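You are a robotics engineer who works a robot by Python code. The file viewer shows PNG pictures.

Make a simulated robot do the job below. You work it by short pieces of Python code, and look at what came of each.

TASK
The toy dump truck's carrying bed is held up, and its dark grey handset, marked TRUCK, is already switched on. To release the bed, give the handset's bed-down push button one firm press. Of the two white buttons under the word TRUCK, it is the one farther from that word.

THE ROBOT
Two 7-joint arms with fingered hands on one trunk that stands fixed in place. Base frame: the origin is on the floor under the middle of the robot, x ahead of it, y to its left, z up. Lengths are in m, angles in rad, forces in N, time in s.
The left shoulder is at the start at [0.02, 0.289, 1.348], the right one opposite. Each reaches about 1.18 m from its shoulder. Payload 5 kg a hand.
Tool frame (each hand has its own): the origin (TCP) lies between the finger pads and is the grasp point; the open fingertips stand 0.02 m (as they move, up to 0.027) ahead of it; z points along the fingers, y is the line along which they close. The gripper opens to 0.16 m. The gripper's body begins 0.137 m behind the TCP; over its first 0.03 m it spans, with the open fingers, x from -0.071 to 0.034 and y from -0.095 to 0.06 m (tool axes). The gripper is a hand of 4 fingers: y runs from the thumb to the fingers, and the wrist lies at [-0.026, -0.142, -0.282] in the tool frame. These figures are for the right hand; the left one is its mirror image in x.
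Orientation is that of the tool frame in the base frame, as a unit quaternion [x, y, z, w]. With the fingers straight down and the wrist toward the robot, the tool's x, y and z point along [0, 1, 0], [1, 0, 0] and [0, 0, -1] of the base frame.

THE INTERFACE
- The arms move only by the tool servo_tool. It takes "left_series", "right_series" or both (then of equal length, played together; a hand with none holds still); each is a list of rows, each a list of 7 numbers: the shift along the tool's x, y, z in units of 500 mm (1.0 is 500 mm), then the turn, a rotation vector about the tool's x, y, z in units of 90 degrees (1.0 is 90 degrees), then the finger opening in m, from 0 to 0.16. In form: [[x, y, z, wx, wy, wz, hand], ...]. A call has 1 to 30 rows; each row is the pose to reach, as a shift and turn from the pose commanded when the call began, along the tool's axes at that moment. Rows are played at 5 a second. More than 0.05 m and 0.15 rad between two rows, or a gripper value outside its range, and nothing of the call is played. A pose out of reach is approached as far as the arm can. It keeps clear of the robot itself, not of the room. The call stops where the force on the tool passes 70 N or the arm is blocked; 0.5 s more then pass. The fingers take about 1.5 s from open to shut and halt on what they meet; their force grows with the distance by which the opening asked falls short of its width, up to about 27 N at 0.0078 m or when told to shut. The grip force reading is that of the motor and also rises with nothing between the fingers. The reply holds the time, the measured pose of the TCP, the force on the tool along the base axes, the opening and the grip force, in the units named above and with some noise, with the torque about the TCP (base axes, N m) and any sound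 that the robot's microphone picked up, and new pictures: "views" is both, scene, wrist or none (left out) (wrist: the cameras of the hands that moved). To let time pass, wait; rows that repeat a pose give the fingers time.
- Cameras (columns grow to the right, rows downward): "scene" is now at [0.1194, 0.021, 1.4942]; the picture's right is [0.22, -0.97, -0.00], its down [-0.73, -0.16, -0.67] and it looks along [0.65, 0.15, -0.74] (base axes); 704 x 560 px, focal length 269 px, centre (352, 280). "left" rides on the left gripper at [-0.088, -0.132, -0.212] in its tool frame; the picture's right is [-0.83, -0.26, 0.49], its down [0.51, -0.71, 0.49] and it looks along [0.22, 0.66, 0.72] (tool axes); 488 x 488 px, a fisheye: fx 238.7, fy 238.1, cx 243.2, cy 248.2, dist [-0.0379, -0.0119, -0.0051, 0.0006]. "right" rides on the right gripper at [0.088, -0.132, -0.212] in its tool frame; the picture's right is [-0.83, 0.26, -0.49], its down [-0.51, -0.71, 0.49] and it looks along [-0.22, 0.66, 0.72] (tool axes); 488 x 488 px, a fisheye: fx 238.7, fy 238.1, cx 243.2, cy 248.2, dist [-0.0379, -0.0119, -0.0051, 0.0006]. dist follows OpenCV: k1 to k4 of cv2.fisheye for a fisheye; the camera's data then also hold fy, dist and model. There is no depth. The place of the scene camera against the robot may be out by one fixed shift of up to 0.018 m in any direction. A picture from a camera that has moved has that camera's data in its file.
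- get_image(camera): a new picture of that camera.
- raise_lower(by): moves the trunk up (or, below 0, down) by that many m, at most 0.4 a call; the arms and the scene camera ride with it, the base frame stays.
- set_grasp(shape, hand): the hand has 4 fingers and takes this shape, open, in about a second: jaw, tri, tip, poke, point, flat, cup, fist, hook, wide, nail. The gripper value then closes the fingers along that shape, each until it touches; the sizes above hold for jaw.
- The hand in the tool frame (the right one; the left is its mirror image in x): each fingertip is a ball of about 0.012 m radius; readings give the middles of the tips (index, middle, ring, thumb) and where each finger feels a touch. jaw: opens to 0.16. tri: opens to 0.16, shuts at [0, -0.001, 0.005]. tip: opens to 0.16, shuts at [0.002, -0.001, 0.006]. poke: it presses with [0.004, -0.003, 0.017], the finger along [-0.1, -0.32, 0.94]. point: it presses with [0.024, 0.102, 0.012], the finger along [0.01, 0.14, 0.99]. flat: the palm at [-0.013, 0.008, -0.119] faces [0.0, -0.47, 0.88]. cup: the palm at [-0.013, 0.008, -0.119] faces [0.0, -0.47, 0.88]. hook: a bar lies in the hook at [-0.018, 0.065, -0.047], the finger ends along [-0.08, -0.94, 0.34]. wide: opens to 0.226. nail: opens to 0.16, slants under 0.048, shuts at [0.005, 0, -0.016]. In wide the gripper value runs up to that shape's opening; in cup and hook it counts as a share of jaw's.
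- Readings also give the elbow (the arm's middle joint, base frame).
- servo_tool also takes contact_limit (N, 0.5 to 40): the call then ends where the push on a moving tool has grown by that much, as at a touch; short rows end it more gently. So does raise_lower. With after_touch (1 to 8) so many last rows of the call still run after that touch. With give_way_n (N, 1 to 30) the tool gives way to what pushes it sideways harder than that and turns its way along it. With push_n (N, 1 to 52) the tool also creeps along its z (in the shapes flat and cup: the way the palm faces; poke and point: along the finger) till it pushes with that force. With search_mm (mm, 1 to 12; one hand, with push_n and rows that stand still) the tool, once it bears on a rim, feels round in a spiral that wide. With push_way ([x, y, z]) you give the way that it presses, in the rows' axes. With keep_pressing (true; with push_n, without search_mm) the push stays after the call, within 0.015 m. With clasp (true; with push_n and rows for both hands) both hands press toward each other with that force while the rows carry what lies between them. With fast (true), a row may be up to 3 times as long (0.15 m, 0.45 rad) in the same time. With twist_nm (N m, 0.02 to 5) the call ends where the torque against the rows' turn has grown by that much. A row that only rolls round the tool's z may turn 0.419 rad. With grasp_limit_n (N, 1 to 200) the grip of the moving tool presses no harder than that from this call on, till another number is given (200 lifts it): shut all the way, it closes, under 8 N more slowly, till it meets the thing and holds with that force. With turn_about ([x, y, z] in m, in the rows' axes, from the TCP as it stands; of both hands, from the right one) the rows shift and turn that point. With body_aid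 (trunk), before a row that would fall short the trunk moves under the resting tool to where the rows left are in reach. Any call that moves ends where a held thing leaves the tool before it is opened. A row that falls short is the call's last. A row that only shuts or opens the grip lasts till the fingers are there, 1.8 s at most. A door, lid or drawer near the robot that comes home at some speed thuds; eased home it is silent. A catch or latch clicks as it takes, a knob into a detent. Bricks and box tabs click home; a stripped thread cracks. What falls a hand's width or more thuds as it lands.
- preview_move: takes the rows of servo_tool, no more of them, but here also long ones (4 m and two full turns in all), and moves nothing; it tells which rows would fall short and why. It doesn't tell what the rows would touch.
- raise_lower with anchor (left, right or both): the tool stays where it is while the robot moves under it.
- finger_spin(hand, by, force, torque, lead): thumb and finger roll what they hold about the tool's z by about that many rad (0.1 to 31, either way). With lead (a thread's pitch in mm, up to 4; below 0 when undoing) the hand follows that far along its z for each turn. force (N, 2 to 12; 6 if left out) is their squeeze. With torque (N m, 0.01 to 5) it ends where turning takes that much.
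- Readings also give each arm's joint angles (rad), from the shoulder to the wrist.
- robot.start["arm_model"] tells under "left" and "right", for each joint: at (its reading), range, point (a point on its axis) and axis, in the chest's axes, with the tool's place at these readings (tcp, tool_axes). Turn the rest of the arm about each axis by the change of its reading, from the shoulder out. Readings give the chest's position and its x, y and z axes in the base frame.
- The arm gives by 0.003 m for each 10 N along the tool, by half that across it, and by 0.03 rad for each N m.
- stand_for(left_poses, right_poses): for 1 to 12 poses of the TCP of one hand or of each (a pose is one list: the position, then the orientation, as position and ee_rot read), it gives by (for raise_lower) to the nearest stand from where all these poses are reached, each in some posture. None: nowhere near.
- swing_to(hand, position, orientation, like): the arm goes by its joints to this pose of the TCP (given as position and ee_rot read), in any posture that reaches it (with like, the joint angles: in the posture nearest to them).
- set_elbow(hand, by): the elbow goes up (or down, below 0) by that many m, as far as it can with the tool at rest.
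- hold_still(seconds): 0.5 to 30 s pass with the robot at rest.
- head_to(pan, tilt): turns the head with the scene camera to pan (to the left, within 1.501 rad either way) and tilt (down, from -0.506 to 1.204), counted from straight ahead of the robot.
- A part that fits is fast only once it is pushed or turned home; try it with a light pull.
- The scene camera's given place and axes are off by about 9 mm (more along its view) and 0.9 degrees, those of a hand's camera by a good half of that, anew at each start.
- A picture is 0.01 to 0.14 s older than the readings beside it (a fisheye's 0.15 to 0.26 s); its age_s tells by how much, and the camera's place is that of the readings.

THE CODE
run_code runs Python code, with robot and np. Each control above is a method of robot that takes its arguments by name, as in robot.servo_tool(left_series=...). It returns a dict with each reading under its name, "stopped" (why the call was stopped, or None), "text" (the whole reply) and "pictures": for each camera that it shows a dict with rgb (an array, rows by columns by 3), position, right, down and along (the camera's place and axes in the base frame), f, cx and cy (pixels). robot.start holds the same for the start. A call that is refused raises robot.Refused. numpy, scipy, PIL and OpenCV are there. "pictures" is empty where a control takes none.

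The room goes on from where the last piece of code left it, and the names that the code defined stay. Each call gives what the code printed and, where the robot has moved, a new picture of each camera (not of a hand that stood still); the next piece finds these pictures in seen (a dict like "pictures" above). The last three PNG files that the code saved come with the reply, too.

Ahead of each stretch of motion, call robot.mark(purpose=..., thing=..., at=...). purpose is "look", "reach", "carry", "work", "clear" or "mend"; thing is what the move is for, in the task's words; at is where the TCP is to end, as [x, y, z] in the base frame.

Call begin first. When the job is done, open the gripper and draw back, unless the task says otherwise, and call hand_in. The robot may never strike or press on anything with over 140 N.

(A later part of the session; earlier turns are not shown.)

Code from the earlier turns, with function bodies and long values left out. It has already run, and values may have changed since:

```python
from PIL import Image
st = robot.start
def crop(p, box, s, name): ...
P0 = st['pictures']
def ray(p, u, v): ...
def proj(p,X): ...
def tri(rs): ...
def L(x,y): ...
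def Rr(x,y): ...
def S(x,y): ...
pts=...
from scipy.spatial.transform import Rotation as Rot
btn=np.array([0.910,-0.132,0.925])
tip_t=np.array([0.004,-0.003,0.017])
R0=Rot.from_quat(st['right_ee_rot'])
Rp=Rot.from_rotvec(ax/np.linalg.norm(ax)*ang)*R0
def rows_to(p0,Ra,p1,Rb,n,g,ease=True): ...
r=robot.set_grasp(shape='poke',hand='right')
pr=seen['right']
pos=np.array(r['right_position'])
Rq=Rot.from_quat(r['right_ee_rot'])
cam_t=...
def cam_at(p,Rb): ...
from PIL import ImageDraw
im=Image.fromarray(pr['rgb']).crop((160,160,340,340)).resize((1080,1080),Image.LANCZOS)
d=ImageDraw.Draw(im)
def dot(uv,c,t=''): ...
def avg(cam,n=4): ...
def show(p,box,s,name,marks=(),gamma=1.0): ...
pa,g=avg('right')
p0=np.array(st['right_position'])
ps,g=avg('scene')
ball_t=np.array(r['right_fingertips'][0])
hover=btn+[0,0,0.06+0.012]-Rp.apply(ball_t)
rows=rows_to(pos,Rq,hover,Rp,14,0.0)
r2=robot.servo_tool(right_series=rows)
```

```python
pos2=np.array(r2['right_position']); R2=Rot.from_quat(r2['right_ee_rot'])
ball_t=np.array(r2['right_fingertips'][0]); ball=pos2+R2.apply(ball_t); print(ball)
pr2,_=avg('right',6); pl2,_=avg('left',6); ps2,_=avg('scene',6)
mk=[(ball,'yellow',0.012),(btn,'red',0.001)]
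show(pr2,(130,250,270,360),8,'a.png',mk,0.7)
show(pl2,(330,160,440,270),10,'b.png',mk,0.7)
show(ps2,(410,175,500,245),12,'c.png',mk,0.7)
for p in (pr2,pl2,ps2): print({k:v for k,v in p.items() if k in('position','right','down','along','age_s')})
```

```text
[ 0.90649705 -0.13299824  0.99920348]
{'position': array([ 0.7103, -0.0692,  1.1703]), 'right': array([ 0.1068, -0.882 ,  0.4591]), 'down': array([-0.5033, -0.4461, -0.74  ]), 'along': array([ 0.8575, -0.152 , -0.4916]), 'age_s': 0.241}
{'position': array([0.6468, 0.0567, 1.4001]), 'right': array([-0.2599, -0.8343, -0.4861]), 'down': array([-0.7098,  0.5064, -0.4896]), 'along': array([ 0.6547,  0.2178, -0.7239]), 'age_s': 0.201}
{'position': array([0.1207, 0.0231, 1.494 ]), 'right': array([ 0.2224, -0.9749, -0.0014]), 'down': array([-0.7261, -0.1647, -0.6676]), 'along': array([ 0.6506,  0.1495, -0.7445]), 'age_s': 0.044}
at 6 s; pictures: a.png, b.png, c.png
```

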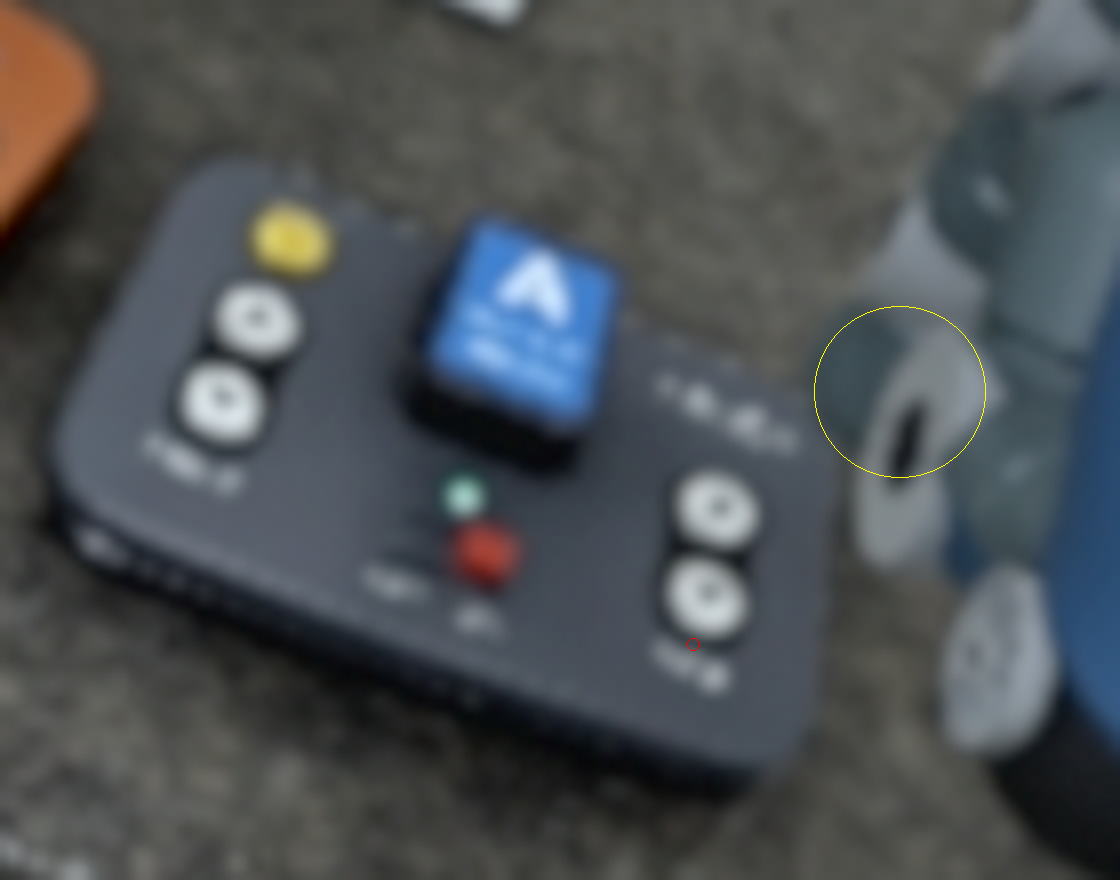

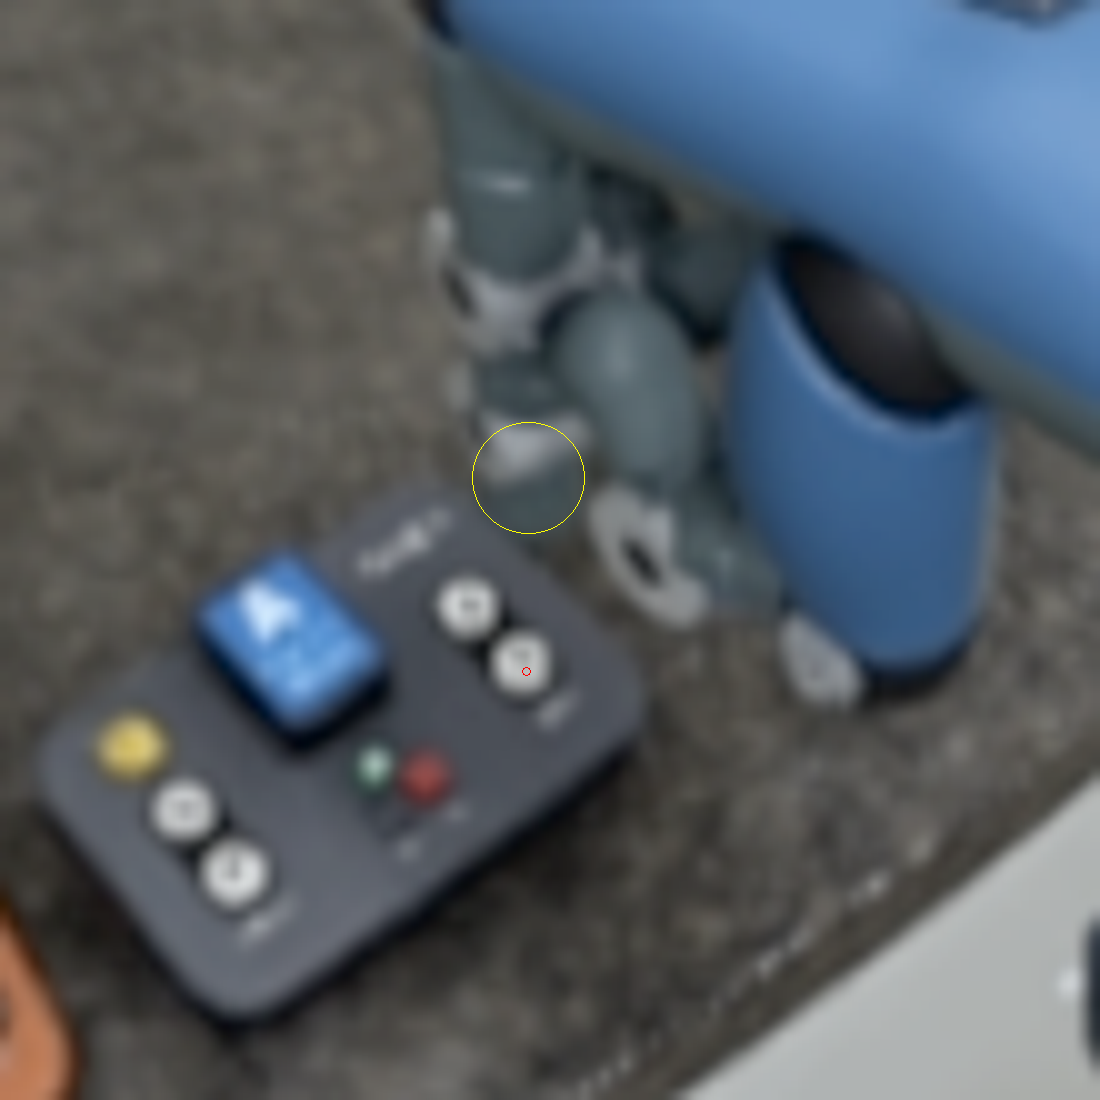

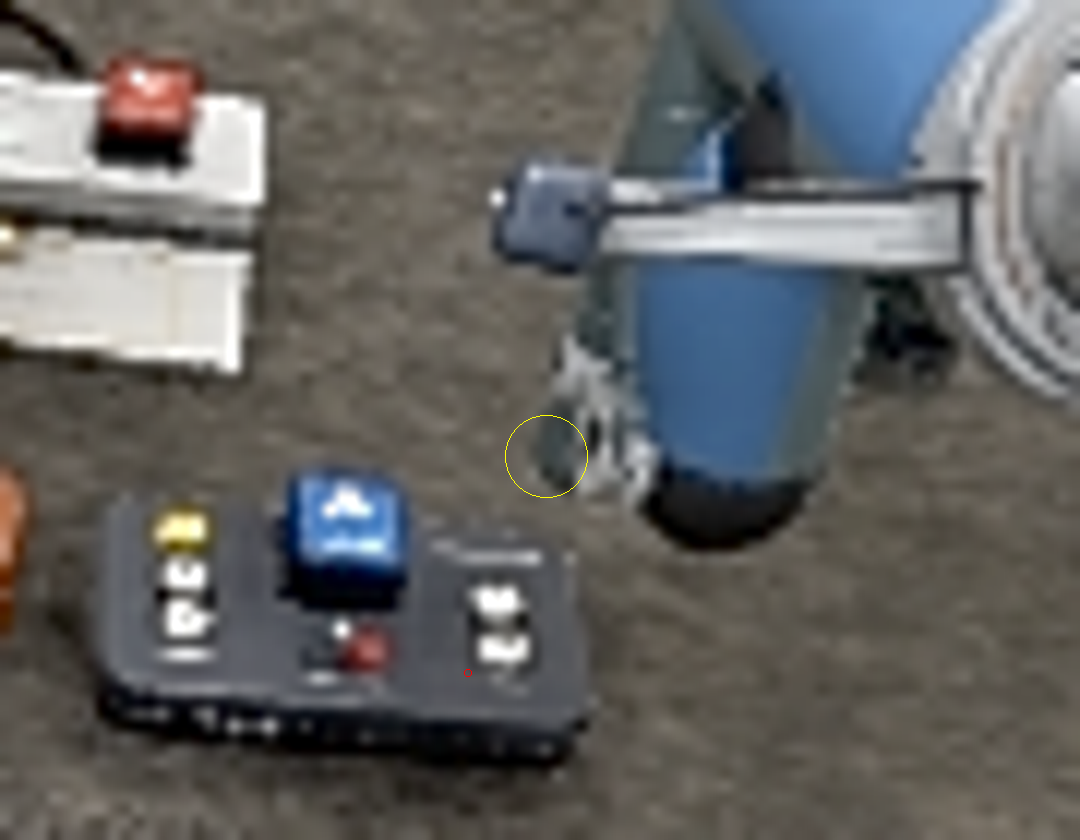

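```python
from scipy.optimize import least_squares
def cv(box,s): return lambda x,y:(box[0]+x/s-.5,box[1]+y/s-.5)
r2c=cv((130,250),8); l2c=cv((330,160),10); s2c=cv((410,175),12)
def refine(p,uv,rad):
    a=p['rgb'].astype(float).mean(2); u,v=uv
    for _ in range(4):
        yy,xx=np.mgrid[0:a.shape[0],0:a.shape[1]]; m=np.hypot(xx-u,yy-v)<=rad
        lo,hi=np.percentile(a[m],5),np.percentile(a[m],90)
        w=np.clip((a[m]-lo)/(hi-lo)-0.3,0,0.3); u=(w*xx[m]).sum()/w.sum(); v=(w*yy[m]).sum()/w.sum()
    return (u,v)
o2={'down':((707,598),(521,663),(504,648)),'up':((717,510),(467,606),(497,601)),'lf_near':((222,402),(235,873),(187,620)),
    'lf_far':((257,320),(183,809),(186,575)),'yellow':((291,238),(132,746),(183,527)),'red':((486,553),(426,778),(367,650))}
print(r2c(707,598),refine(pr2,r2c(707,598),6), l2c(521,663),refine(pl2,l2c(521,663),4))
names=list(o2)
obs=[]
for i,n in enumerate(names):
    l,rr_,s=pts[n]
    obs+=[('left',P0['left'],i,l,.4),('right',P0['right'],i,rr_,.4),('scene',P0['scene'],i,s,.5)]
    a,b,c=o2[n]
    obs+=[('right',pr2,i,r2c(*a),.5),('left',pl2,i,l2c(*b),.4),('scene',ps2,i,s2c(*c),.5)]
    print(n, tri([ray(P0['right'],*rr_),ray(pr2,*r2c(*a))]), tri([ray(pl2,*l2c(*b)),ray(pr2,*r2c(*a))]))
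fixed=[('right',pr2,ball,r2c(895,384),1.2),('left',pl2,ball,l2c(531,490),1.0),
       ('scene',ps,pos+Rq.apply(r['right_fingertips'][0]),cv((560,130),8)(295,660),1.5),
       ('scene',ps2,ball,s2c(578,450),1.2),
       ('right',P0['right'],p0+R0.apply(st['right_fingertips'][0]),cv((180,200),5)(377,207),2.0),
       ('right',P0['right'],p0+R0.apply(st['right_fingertips'][1]),cv((180,200),5)(466,264),2.0)]
cams=['right','left','scene']
def corr(p,e):
    R=np.array([p['right'],p['down'],p['along']]).T
    q=dict(p); q['position']=p['position']+R@e[:3]; Rn=R@Rot.from_rotvec(e[3:]).as_matrix()
    q['right'],q['down'],q['along']=Rn.T; return q
sig={'right':[.003]*3+[.005]*3,'left':[.003]*3+[.005]*3,'scene':[.006,.006,.009]+[.009]*3}
def res(x):
    E={c:x[6*i:6*i+6] for i,c in enumerate(cams)}; X=x[18:].reshape(-1,3); out=[]
    for c,p,i,uv,s in obs: out+=list((proj(corr(p,E[c]),X[i])-uv)/s)
    for c,p,Y,uv,s in fixed: out+=list((proj(corr(p,E[c]),Y)-uv)/s)
    for c in cams: out+=list(E[c]/sig[c])
    return np.array(out)
x0=np.r_[np.zeros(18),np.array([tri([ray(P0['left'],*pts[n][0]),ray(P0['right'],*pts[n][1])])[0] for n in names]).ravel()]
sol=least_squares(res,x0,x_scale=0.003)
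C=np.linalg.inv(sol.jac.T@sol.jac)
print(sol.cost, sol.x[:18].reshape(3,6).round(4)); print(dict(zip(names,sol.x[18:].reshape(-1,3).round(4)))); print(np.sqrt(np.diag(C))[18:21])
print(sol.fun.round(1))
```

```text
(217.875, 324.25) (np.float64(217.80156034878385), np.float64(324.3229004130335)) (381.6, 225.8) (np.float64(381.7511989559256), np.float64(225.81698822271488))
down (array([ 0.91294559, -0.13138397,  0.92859814]), [0.0037, 0.0037]) (array([ 0.90243704, -0.12577742,  0.94510371]), [0.0015, 0.0015])
up (array([ 0.93377918, -0.12986195,  0.92704317]), [0.0041, 0.0041]) (array([ 0.92364447, -0.12494391,  0.94290177]), [0.0009, 0.0009])
lf_near (array([ 0.90347834, -0.04614991,  0.93228729]), [0.0038, 0.0038]) (array([ 0.90625757, -0.04371243,  0.93161152]), [0.0025, 0.0025])
lf_far (array([ 0.9236826 , -0.04473434,  0.93223502]), [0.0034, 0.0034]) (array([ 0.9277518 , -0.04235488,  0.93049268]), [0.0019, 0.0019])
yellow (array([ 0.94507612, -0.04305661,  0.93176004]), [0.0037, 0.0037]) (array([ 0.94839219, -0.04077158,  0.93182846]), [0.0015, 0.0015])
red (array([ 0.90090643, -0.09421123,  0.92949175]), [0.0043, 0.0043]) (array([ 0.89377276, -0.09088595,  0.94239691]), [0.0022, 0.0022])
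23.99823229043107 [[-0.0002  0.0008 -0.0085  0.0054  0.0049  0.0125]
 [ 0.0004 -0.0022  0.0015  0.0018 -0.0012 -0.0026]
 [-0.0026 -0.0021  0.0072  0.0003 -0.0051  0.0003]]
{'down': array([ 0.9114, -0.1297,  0.9337]), 'up': array([ 0.9321, -0.1284,  0.9332]), 'lf_near': array([ 0.9064, -0.0425,  0.9331]), 'lf_far': array([ 0.9276, -0.0412,  0.9328]), 'yellow': array([ 0.949 , -0.0398,  0.9336]), 'red': array([ 0.8993, -0.0921,  0.9352])}
[0.00269405 0.00129021 0.00289743]
[-0.2 -1.2 -0.2 -0.  -0.   0.2  0.   0.3 -0.1  1.   0.1 -0.3 -0.5 -1.1
 -0.2 -0.8  0.1  0.5  0.6  0.4 -0.2  1.5  0.2  0.3  0.4 -1.6  0.6  0.1
  0.  -0.1 -0.9  0.2 -0.   1.  -0.3 -0.5  0.4 -1.2  0.6  0.3 -0.1 -0.2
 -0.4 -0.2  0.   1.3 -0.3 -0.4  0.3 -0.8  0.3 -0.4  0.2  0.4  0.1 -0.1
 -0.2  1.4  0.1 -0.1 -0.1 -1.7 -0.2 -0.7 -0.2  0.3 -0.1  0.9 -0.2  1.
  0.1 -0.1  0.2  0.1  0.4  0.5 -0.6 -0.4  0.5  0.4 -0.2 -0.2 -0.5 -0.6
 -0.1  0.3 -2.8  1.1  1.   2.5  0.1 -0.7  0.5  0.4 -0.2 -0.5 -0.4 -0.3
  0.8  0.  -0.6  0. ]
at 6 s; pictures: none, as the robot has not moved
```

```python
btn=sol.x[18:21].copy()
tgt=btn+[0,0,0.012+0.017]-R2.apply(ball_t)
robot.mark(purpose="reach", thing="bed-down push button of the TRUCK handset", at=[float(x) for x in tgt])
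r3=robot.servo_tool(right_series=rows_to(pos2,R2,tgt,R2,6,0.0))
print(r3['text'])
pos3=np.array(r3['right_position']); R3=Rot.from_quat(r3['right_ee_rot'])
ball3=pos3+R3.apply(r3['right_fingertips'][0]); print(tgt,ball3)
pr3,_=avg('right',6); pl3,_=avg('left',6); ps3,_=avg('scene',6)
E={c:sol.x[6*i:6*i+6] for i,c in enumerate(cams)}
mk=[(ball3,'yellow',0.012),(btn,'red',0.001),(np.r_[ball3[:2],btn[2]],'lime',0.001)]
show(corr(pr3,E['right']),(130,240,280,360),8,'a.png',mk,0.7)
show(corr(pl3,E['left']),(330,160,440,270),10,'b.png',mk,0.7)
show(corr(ps3,E['scene']),(410,175,500,245),12,'c.png',mk,0.7)
```

```text
clock: 7.8
left_position: [0.7766, 0.1438, 1.1868]
left_ee_rot: [0.707, 0.707, -0.002, -0.001]
left_contact_force: [0.8, -0.2, -0.4]
left_ft_torque: [0.0, -0.01, 0.0]
left_finger_gap: 0.1596
left_finger_force: 0.0
left_shape: jaw
left_fingertips: [[-0.011, 0.0908, 0.0042], [0.0186, 0.0919, 0.0069], [0.0484, 0.0931, 0.0001], [-0.0007, -0.0931, 0.0031]]
left_joint angles: [2.421, 0.293, 0.609, 1.679, 1.74, 0.665, -1.936]
left_elbow: [0.3247, 0.3981, 1.6541]
right_position: [0.9076, -0.1351, 0.9657]
right_ee_rot: [0.695, 0.698, 0.15, 0.08]
right_contact_force: [-0.5, -0.4, -0.9]
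right_ft_torque: [0.0, -0.04, 0.0]
right_finger_gap: 0.0
right_finger_force: 0.0
right_shape: poke
right_fingertips: [[0.0045, 0.0014, 0.0055], [-0.0171, -0.0052, -0.0743], [-0.0455, -0.0104, -0.0866], [0.0104, -0.0059, -0.0647]]
right_joint angles: [2.054, -0.154, 0.049, 1.496, 0.108, 0.435, 0.082]
right_elbow: [0.4265, -0.22, 1.5208]
right joints allow a turn about the tool's z of: [0.349, -0.524]
trunk travel left (down, up): [-0.35, 0.34]
chest position: [0.0131, 0.0012, 1.3472]
chest axes: [[1.0, 0.0, -0.0091], [0.0, 1.0, -0.0006], [0.0091, 0.0006, 1.0]]
head pan, tilt: [0.225, 0.831]
[ 0.90836922 -0.13473215  0.96694785] [ 0.91059705 -0.13009824  0.96140348]
at 8 s; pictures: scene, right, a.png, b.png, c.png
```

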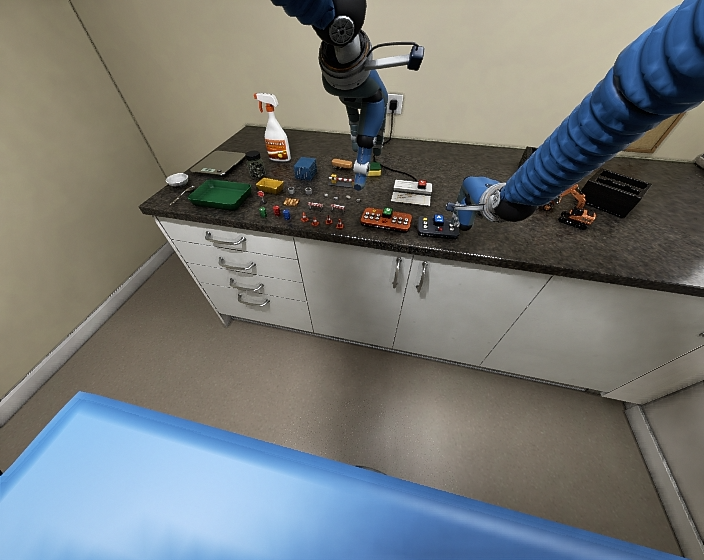

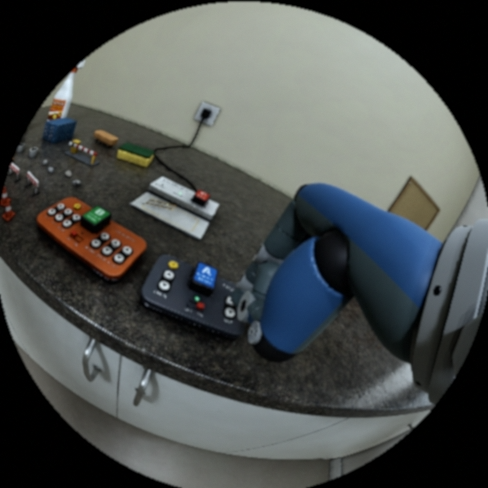

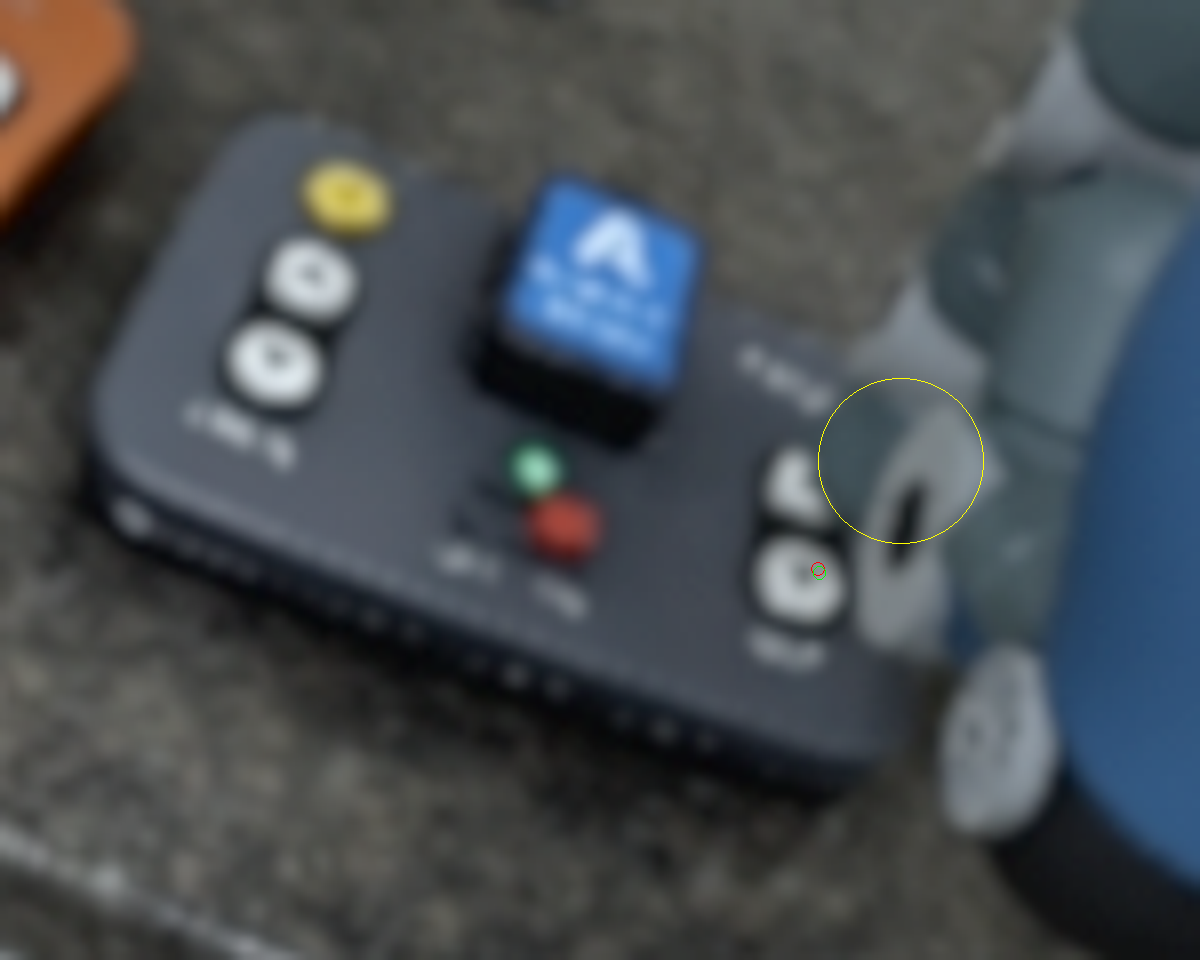

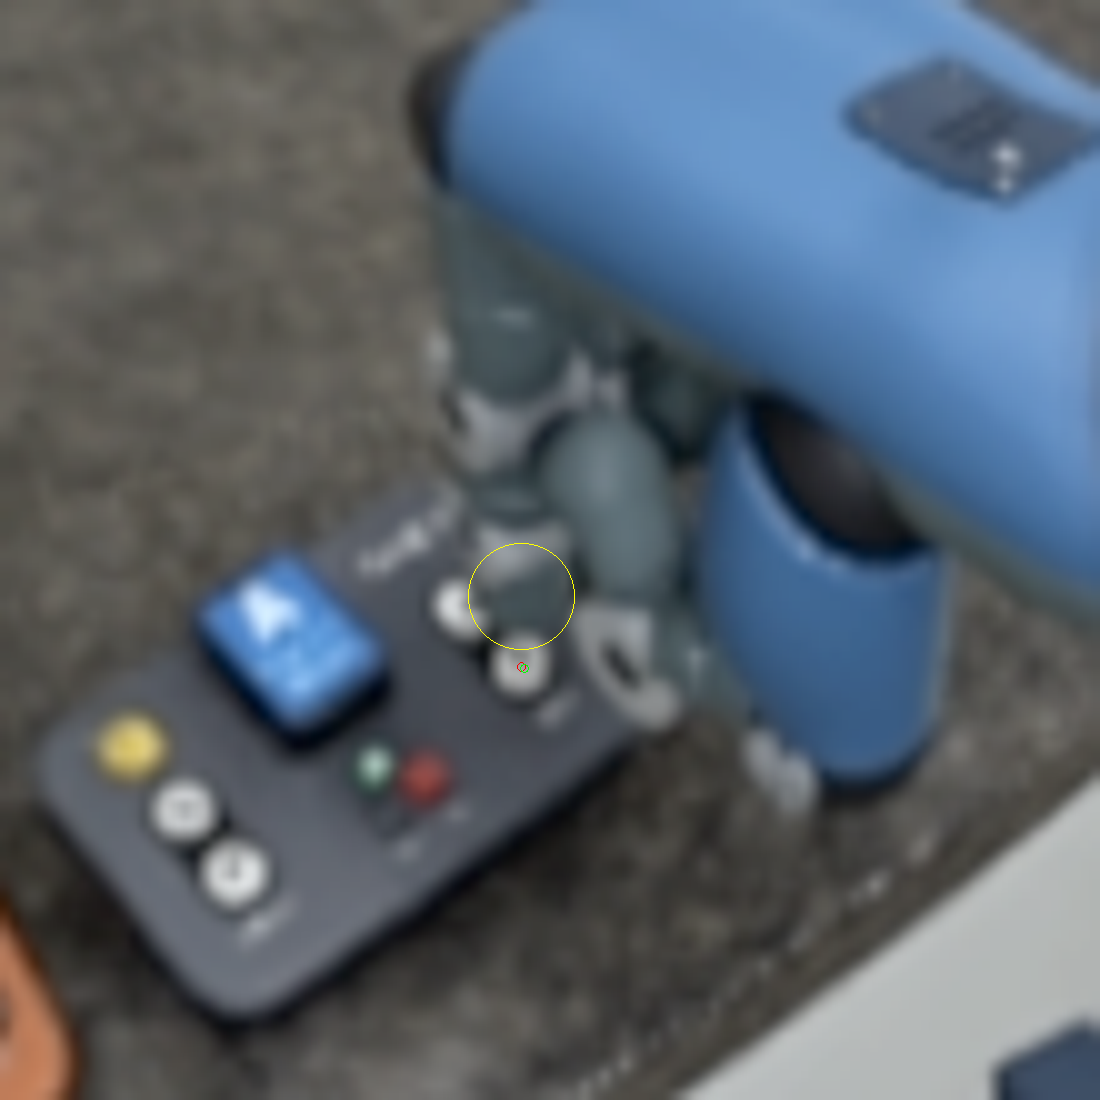

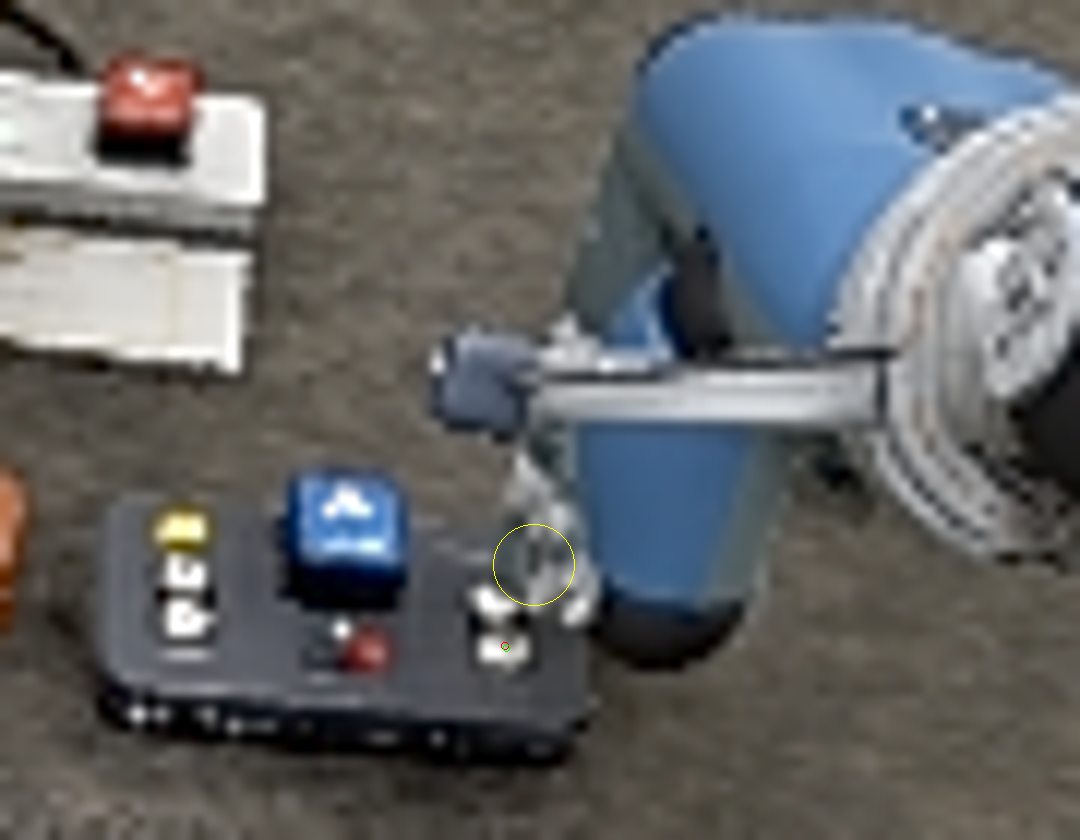

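```python
depths=[0.002,0.005,0.008,0.0105,0.0125]+[0.0125+0.001*i for i in range(1,17)]
side=np.array([btn[0]-ball3[0],btn[1]-ball3[1],0])
rows=[[*map(float,R3.inv().apply(side*min(1,(i+1)/3)+[0,0,-d])/0.5),0,0,0,0.0] for i,d in enumerate(depths)]
robot.mark(purpose="work", thing="bed-down push button of the TRUCK handset", at=[float(x) for x in pos3+side+[0,0,-0.019]])
r4=robot.servo_tool(right_series=rows,contact_limit=8)
print(r4['text'])
pos4=np.array(r4['right_position']); R4=Rot.from_quat(r4['right_ee_rot'])
ball4=pos4+R4.apply(r4['right_fingertips'][0]); print(ball4)
pr4,_=avg('right',2); pl4,_=avg('left',2)
show(pr4,(130,240,280,360),8,'a.png',[],0.7)
show(pl4,(310,70,488,270),6,'b.png',[],0.7)
```

```text
clock: 12.3
left_position: [0.7767, 0.1437, 1.1868]
left_ee_rot: [0.707, 0.707, -0.002, -0.001]
left_contact_force: [0.8, -0.2, 1.2]
left_ft_torque: [0.0, 0.01, 0.0]
left_finger_gap: 0.1596
left_finger_force: 0.1
left_shape: jaw
left_fingertips: [[-0.011, 0.0908, 0.0042], [0.0186, 0.0919, 0.0069], [0.0484, 0.0931, 0.0001], [-0.0007, -0.0931, 0.0031]]
left_joint angles: [2.421, 0.293, 0.609, 1.679, 1.74, 0.665, -1.937]
left_elbow: [0.332, 0.3992, 1.6529]
right_position: [0.909, -0.1345, 0.945]
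right_ee_rot: [0.695, 0.698, 0.151, 0.079]
right_contact_force: [-0.9, -0.6, 2.7]
right_ft_torque: [0.04, -0.07, -0.07]
right_finger_gap: 0.0
right_finger_force: 0.0
right_shape: poke
right_fingertips: [[0.0044, 0.0022, 0.0048], [-0.0171, -0.0052, -0.0743], [-0.0455, -0.0104, -0.0866], [0.0104, -0.0059, -0.0647]]
right_touch: [[0.0046, -0.002, 0.0149], -, -, -]
right_joint angles: [2.012, -0.154, 0.047, 1.47, 0.106, 0.45, 0.08]
right_elbow: [0.4341, -0.2177, 1.5059]
right joints allow a turn about the tool's z of: [0.349, -0.524]
trunk travel left (down, up): [-0.35, 0.34]
chest position: [0.0128, 0.0013, 1.3472]
chest axes: [[1.0, 0.0, -0.0088], [0.0, 1.0, -0.0007], [0.0088, 0.0007, 1.0]]
head pan, tilt: [0.225, 0.831]
heard: click
stopped in row 20 (right hand): the force on the tool changed by as much as was asked; the commanded pose now lies on the row's line, as far along as the tool got
[ 0.91253015 -0.12966504  0.94162344]
at 12 s; pictures: scene, right, a.png, b.png
```

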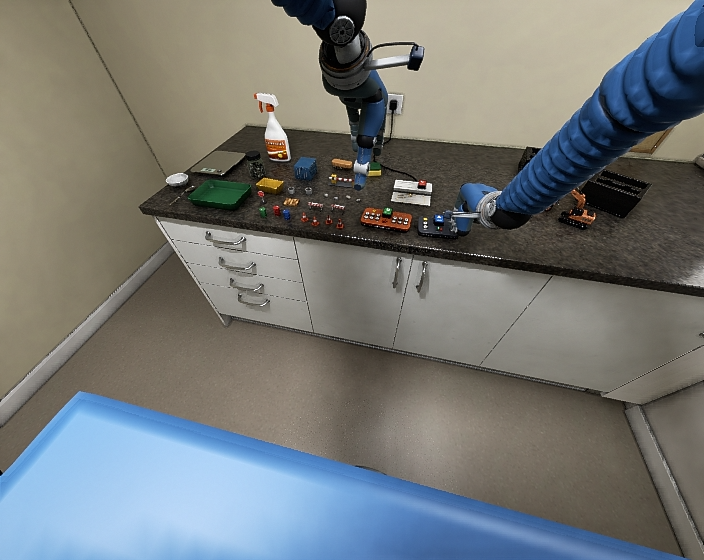

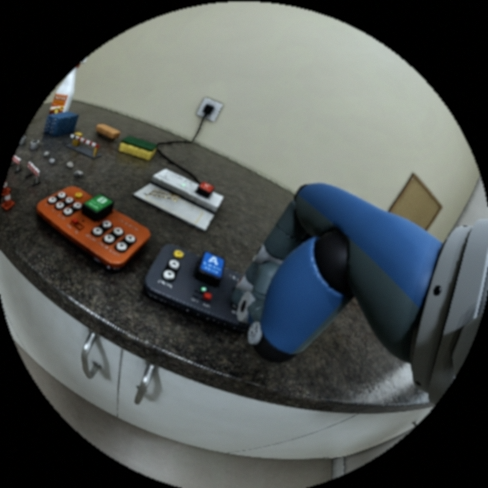

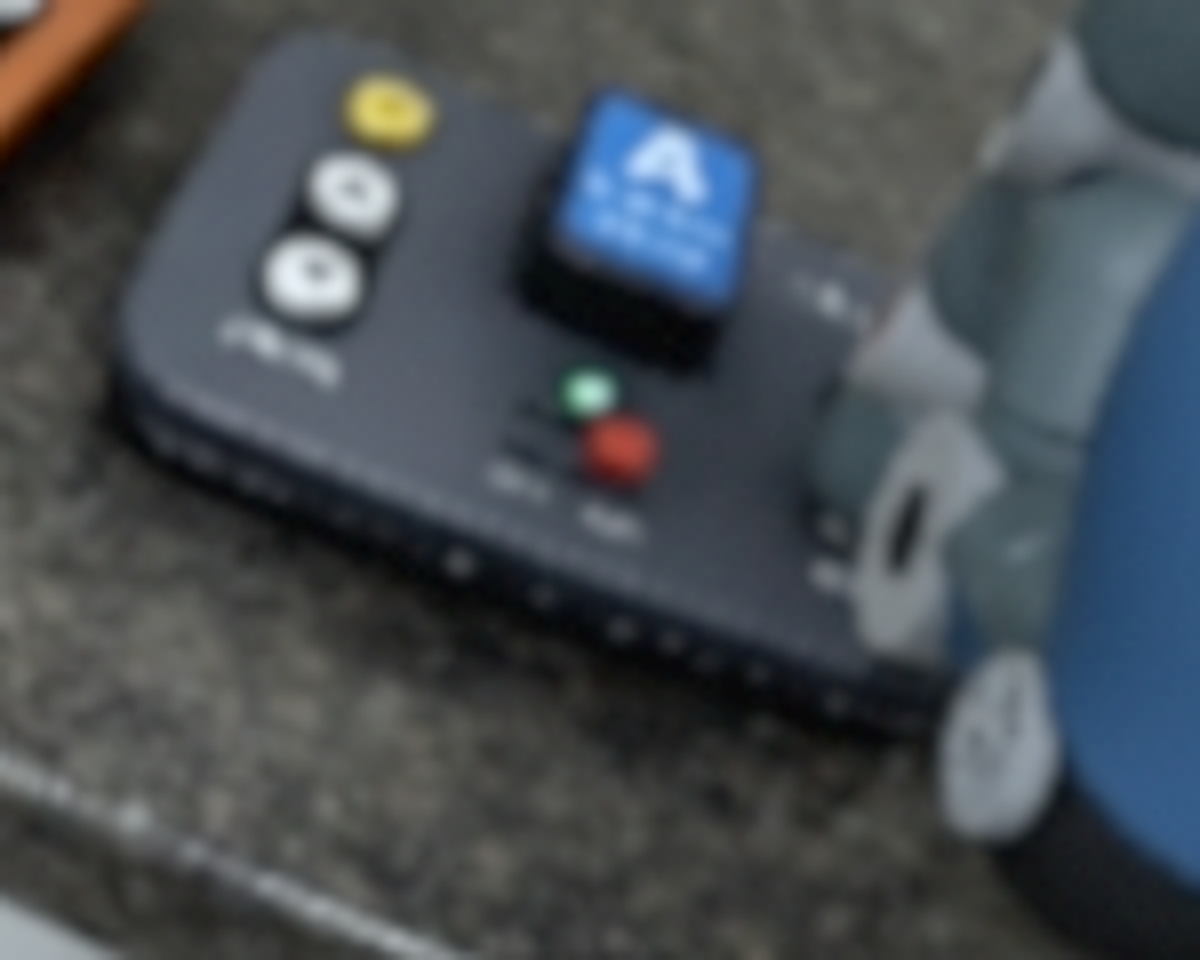

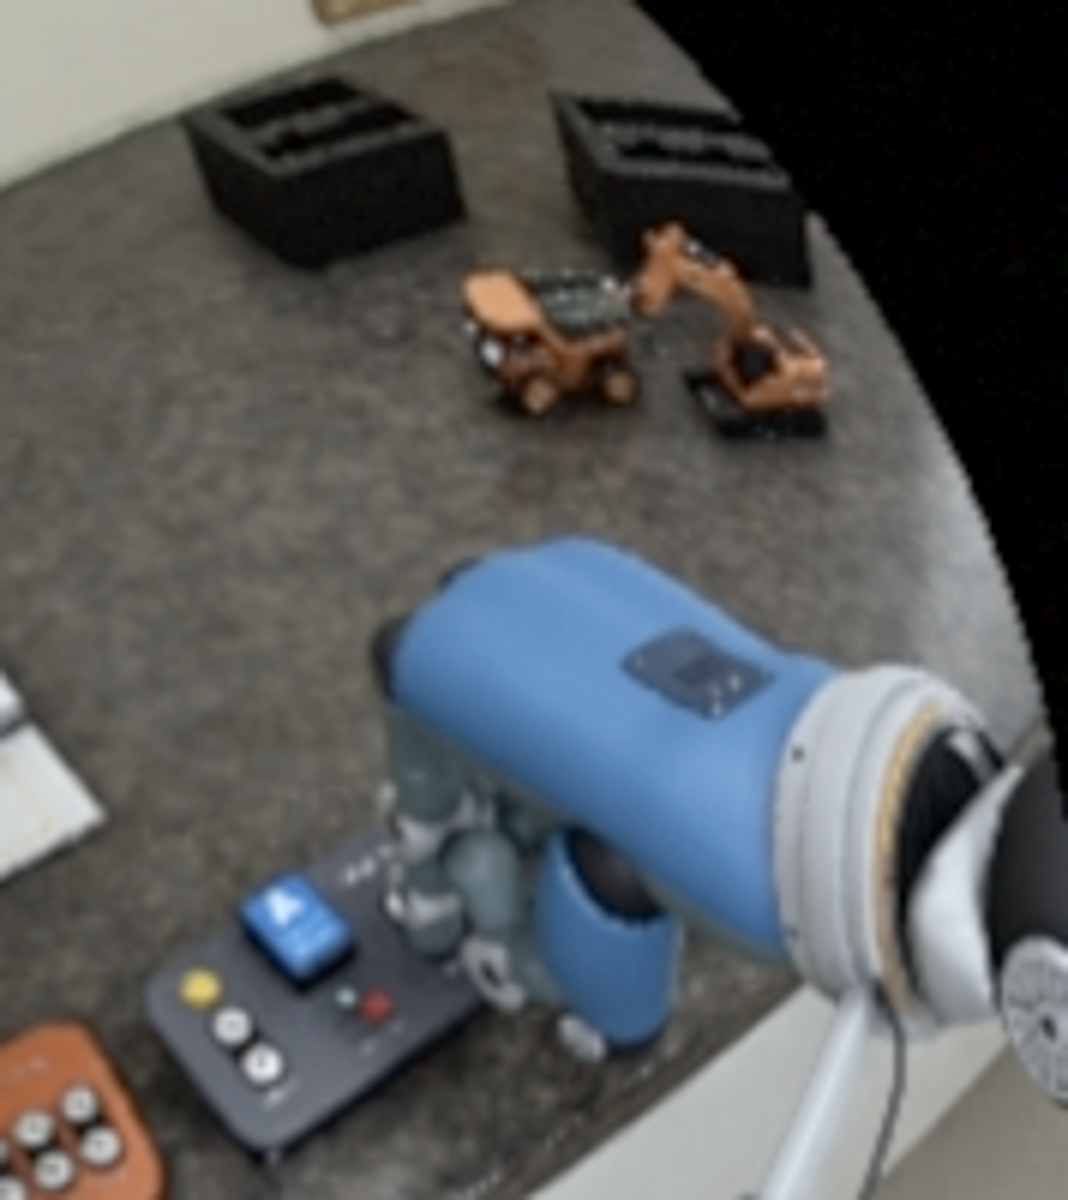

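```python
n=9; rows=[]
back=np.array([-0.09,-0.05,0.0]); up=0.17
for i in range(1,n+1):
    s=0.5-0.5*np.cos(np.pi*i/n); h=max(0,(s-0.15)/0.85)**1.5
    rows.append([*map(float,R4.inv().apply(back*h+[0,0,up*s])/0.5),0,0,0,0.0])
robot.mark(purpose="clear", thing="bed-down push button of the TRUCK handset", at=[float(x) for x in pos4+back+[0,0,up]])
r5=robot.servo_tool(right_series=rows)
print(r5['text'])
r6=robot.set_grasp(shape='jaw',hand='right')
print(r6['text'])
pl5,_=avg('left',3); ps5,_=avg('scene',3)
show(pl5,(250,70,488,310),5,'a.png',[],0.8)
show(P0['left'],(250,70,488,310),5,'b.png',[],0.8)
show(ps5,(340,130,660,260),4,'c.png',[],0.8)
```

```text
clock: 14.6
left_position: [0.7765, 0.1438, 1.1871]
left_ee_rot: [0.707, 0.707, -0.002, -0.001]
left_contact_force: [0.0, 0.0, 0.0]
left_ft_torque: [-0.03, 0.0, -0.03]
left_finger_gap: 0.1596
left_finger_force: 0.1
left_shape: jaw
left_fingertips: [[-0.011, 0.0908, 0.0042], [0.0186, 0.0919, 0.0069], [0.0484, 0.0931, 0.0001], [-0.0007, -0.0931, 0.0031]]
left_joint angles: [2.417, 0.293, 0.611, 1.676, 1.742, 0.667, -1.941]
left_elbow: [0.3298, 0.3981, 1.6534]
right_position: [0.8165, -0.1846, 1.1137]
right_ee_rot: [0.696, 0.697, 0.152, 0.082]
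right_contact_force: [0.1, -0.4, 0.2]
right_ft_torque: [-0.02, 0.03, 0.04]
right_finger_gap: 0.0
right_finger_force: 0.0
right_shape: poke
right_fingertips: [[0.0045, 0.0011, 0.0049], [-0.0171, -0.0052, -0.0743], [-0.0455, -0.0104, -0.0866], [0.0104, -0.0059, -0.0647]]
right_joint angles: [2.442, -0.049, 0.082, 1.883, 0.038, 0.435, 0.075]
right_elbow: [0.3346, -0.2639, 1.6681]
right joints allow a turn about the tool's z of: [0.524, -3.491]
trunk travel left (down, up): [-0.35, 0.34]
chest position: [0.0122, 0.0003, 1.3468]
chest axes: [[1.0, 0.0, -0.0083], [0.0, 1.0, -0.0002], [0.0083, 0.0002, 1.0]]
head pan, tilt: [0.223, 0.831]
clock: 15.5
left_position: [0.7765, 0.1439, 1.1871]
left_ee_rot: [0.707, 0.707, -0.002, -0.001]
left_contact_force: [0.6, -0.9, -0.1]
left_ft_torque: [0.0, 0.05, 0.01]
left_finger_gap: 0.1596
left_finger_force: 0.0
left_shape: jaw
left_fingertips: [[-0.011, 0.0908, 0.0042], [0.0186, 0.0919, 0.0069], [0.0484, 0.0931, 0.0001], [-0.0007, -0.0931, 0.0031]]
left_joint angles: [2.419, 0.293, 0.611, 1.677, 1.742, 0.665, -1.939]
left_elbow: [0.3262, 0.3995, 1.6557]
right_position: [0.8169, -0.1845, 1.1139]
right_ee_rot: [0.695, 0.698, 0.152, 0.081]
right_contact_force: [0.0, 0.0, -0.2]
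right_ft_torque: [0.01, -0.04, 0.02]
right_finger_gap: 0.1471
right_finger_force: 0.1
right_shape: jaw
right_fingertips: [[0.0098, 0.0823, 0.0084], [-0.0193, 0.0817, 0.0079], [-0.0518, 0.0799, 0.0034], [0.0006, -0.0873, 0.0047]]
right_joint angles: [2.442, -0.047, 0.082, 1.883, 0.035, 0.433, 0.073]
right_elbow: [0.3325, -0.263, 1.6698]
trunk travel left (down, up): [-0.35, 0.34]
chest position: [0.0125, 0.0004, 1.3468]
chest axes: [[1.0, 0.0, -0.0085], [0.0, 1.0, -0.0002], [0.0085, 0.0002, 1.0]]
head pan, tilt: [0.225, 0.831]
at 18 s; pictures: scene, right, a.png, b.png, c.png
```

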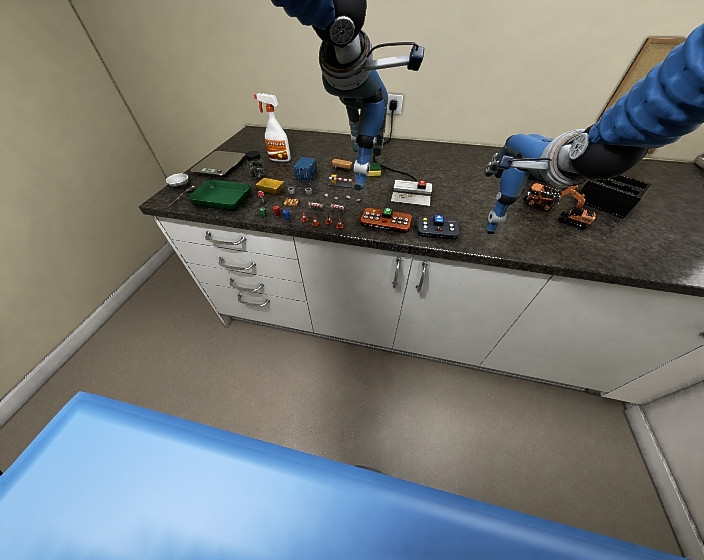

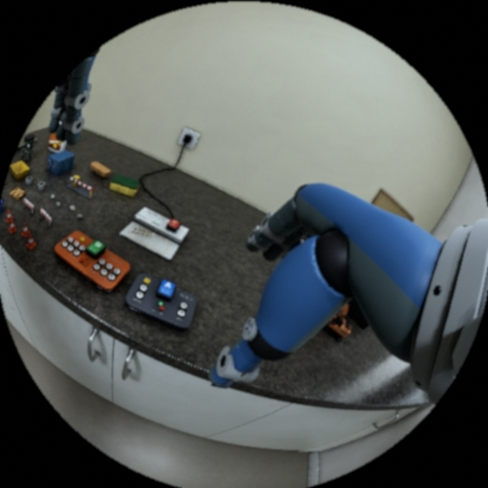

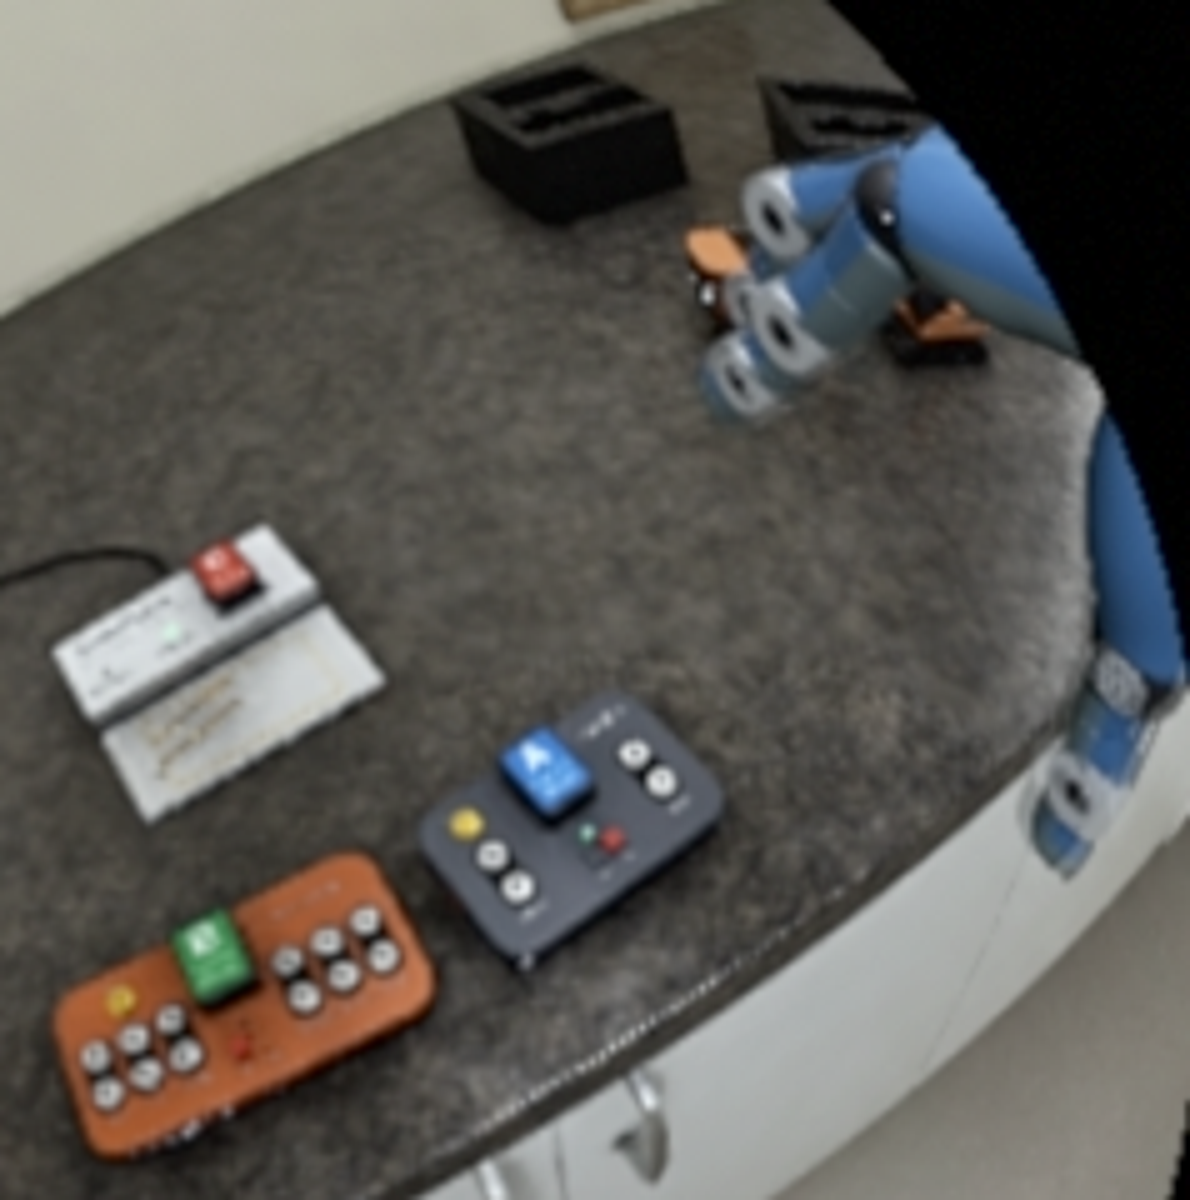

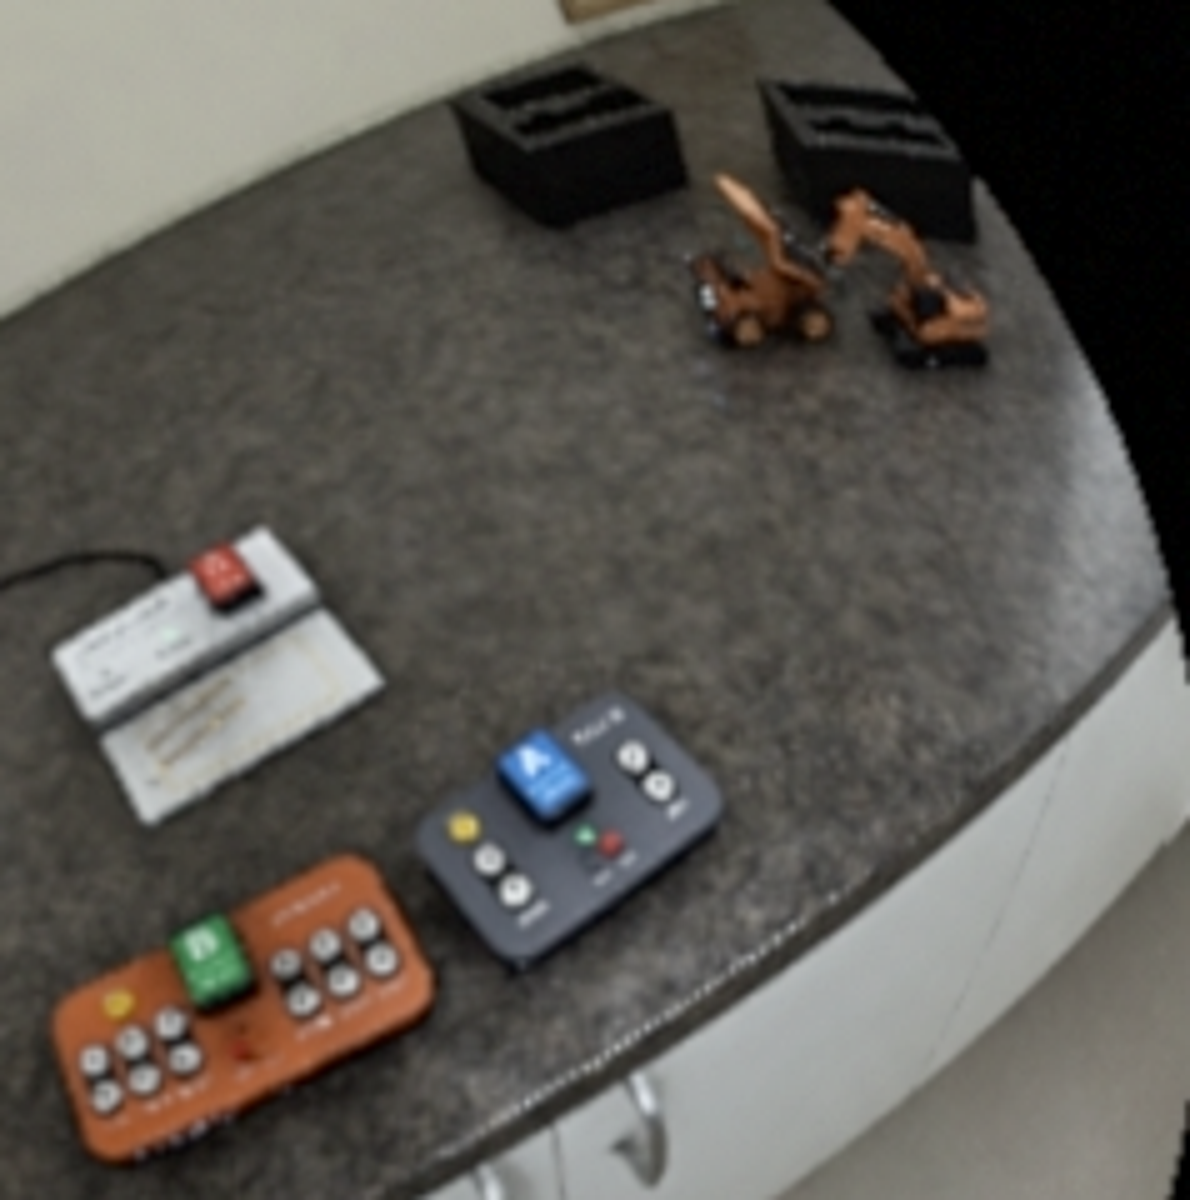

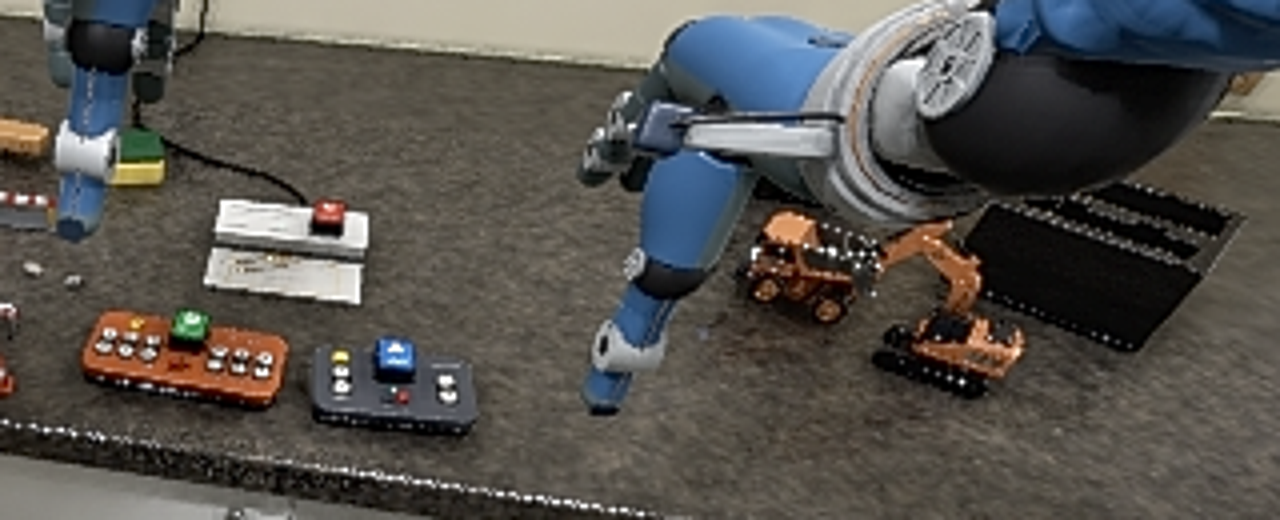

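Request:
hand_in()

```text
Handed in.
```

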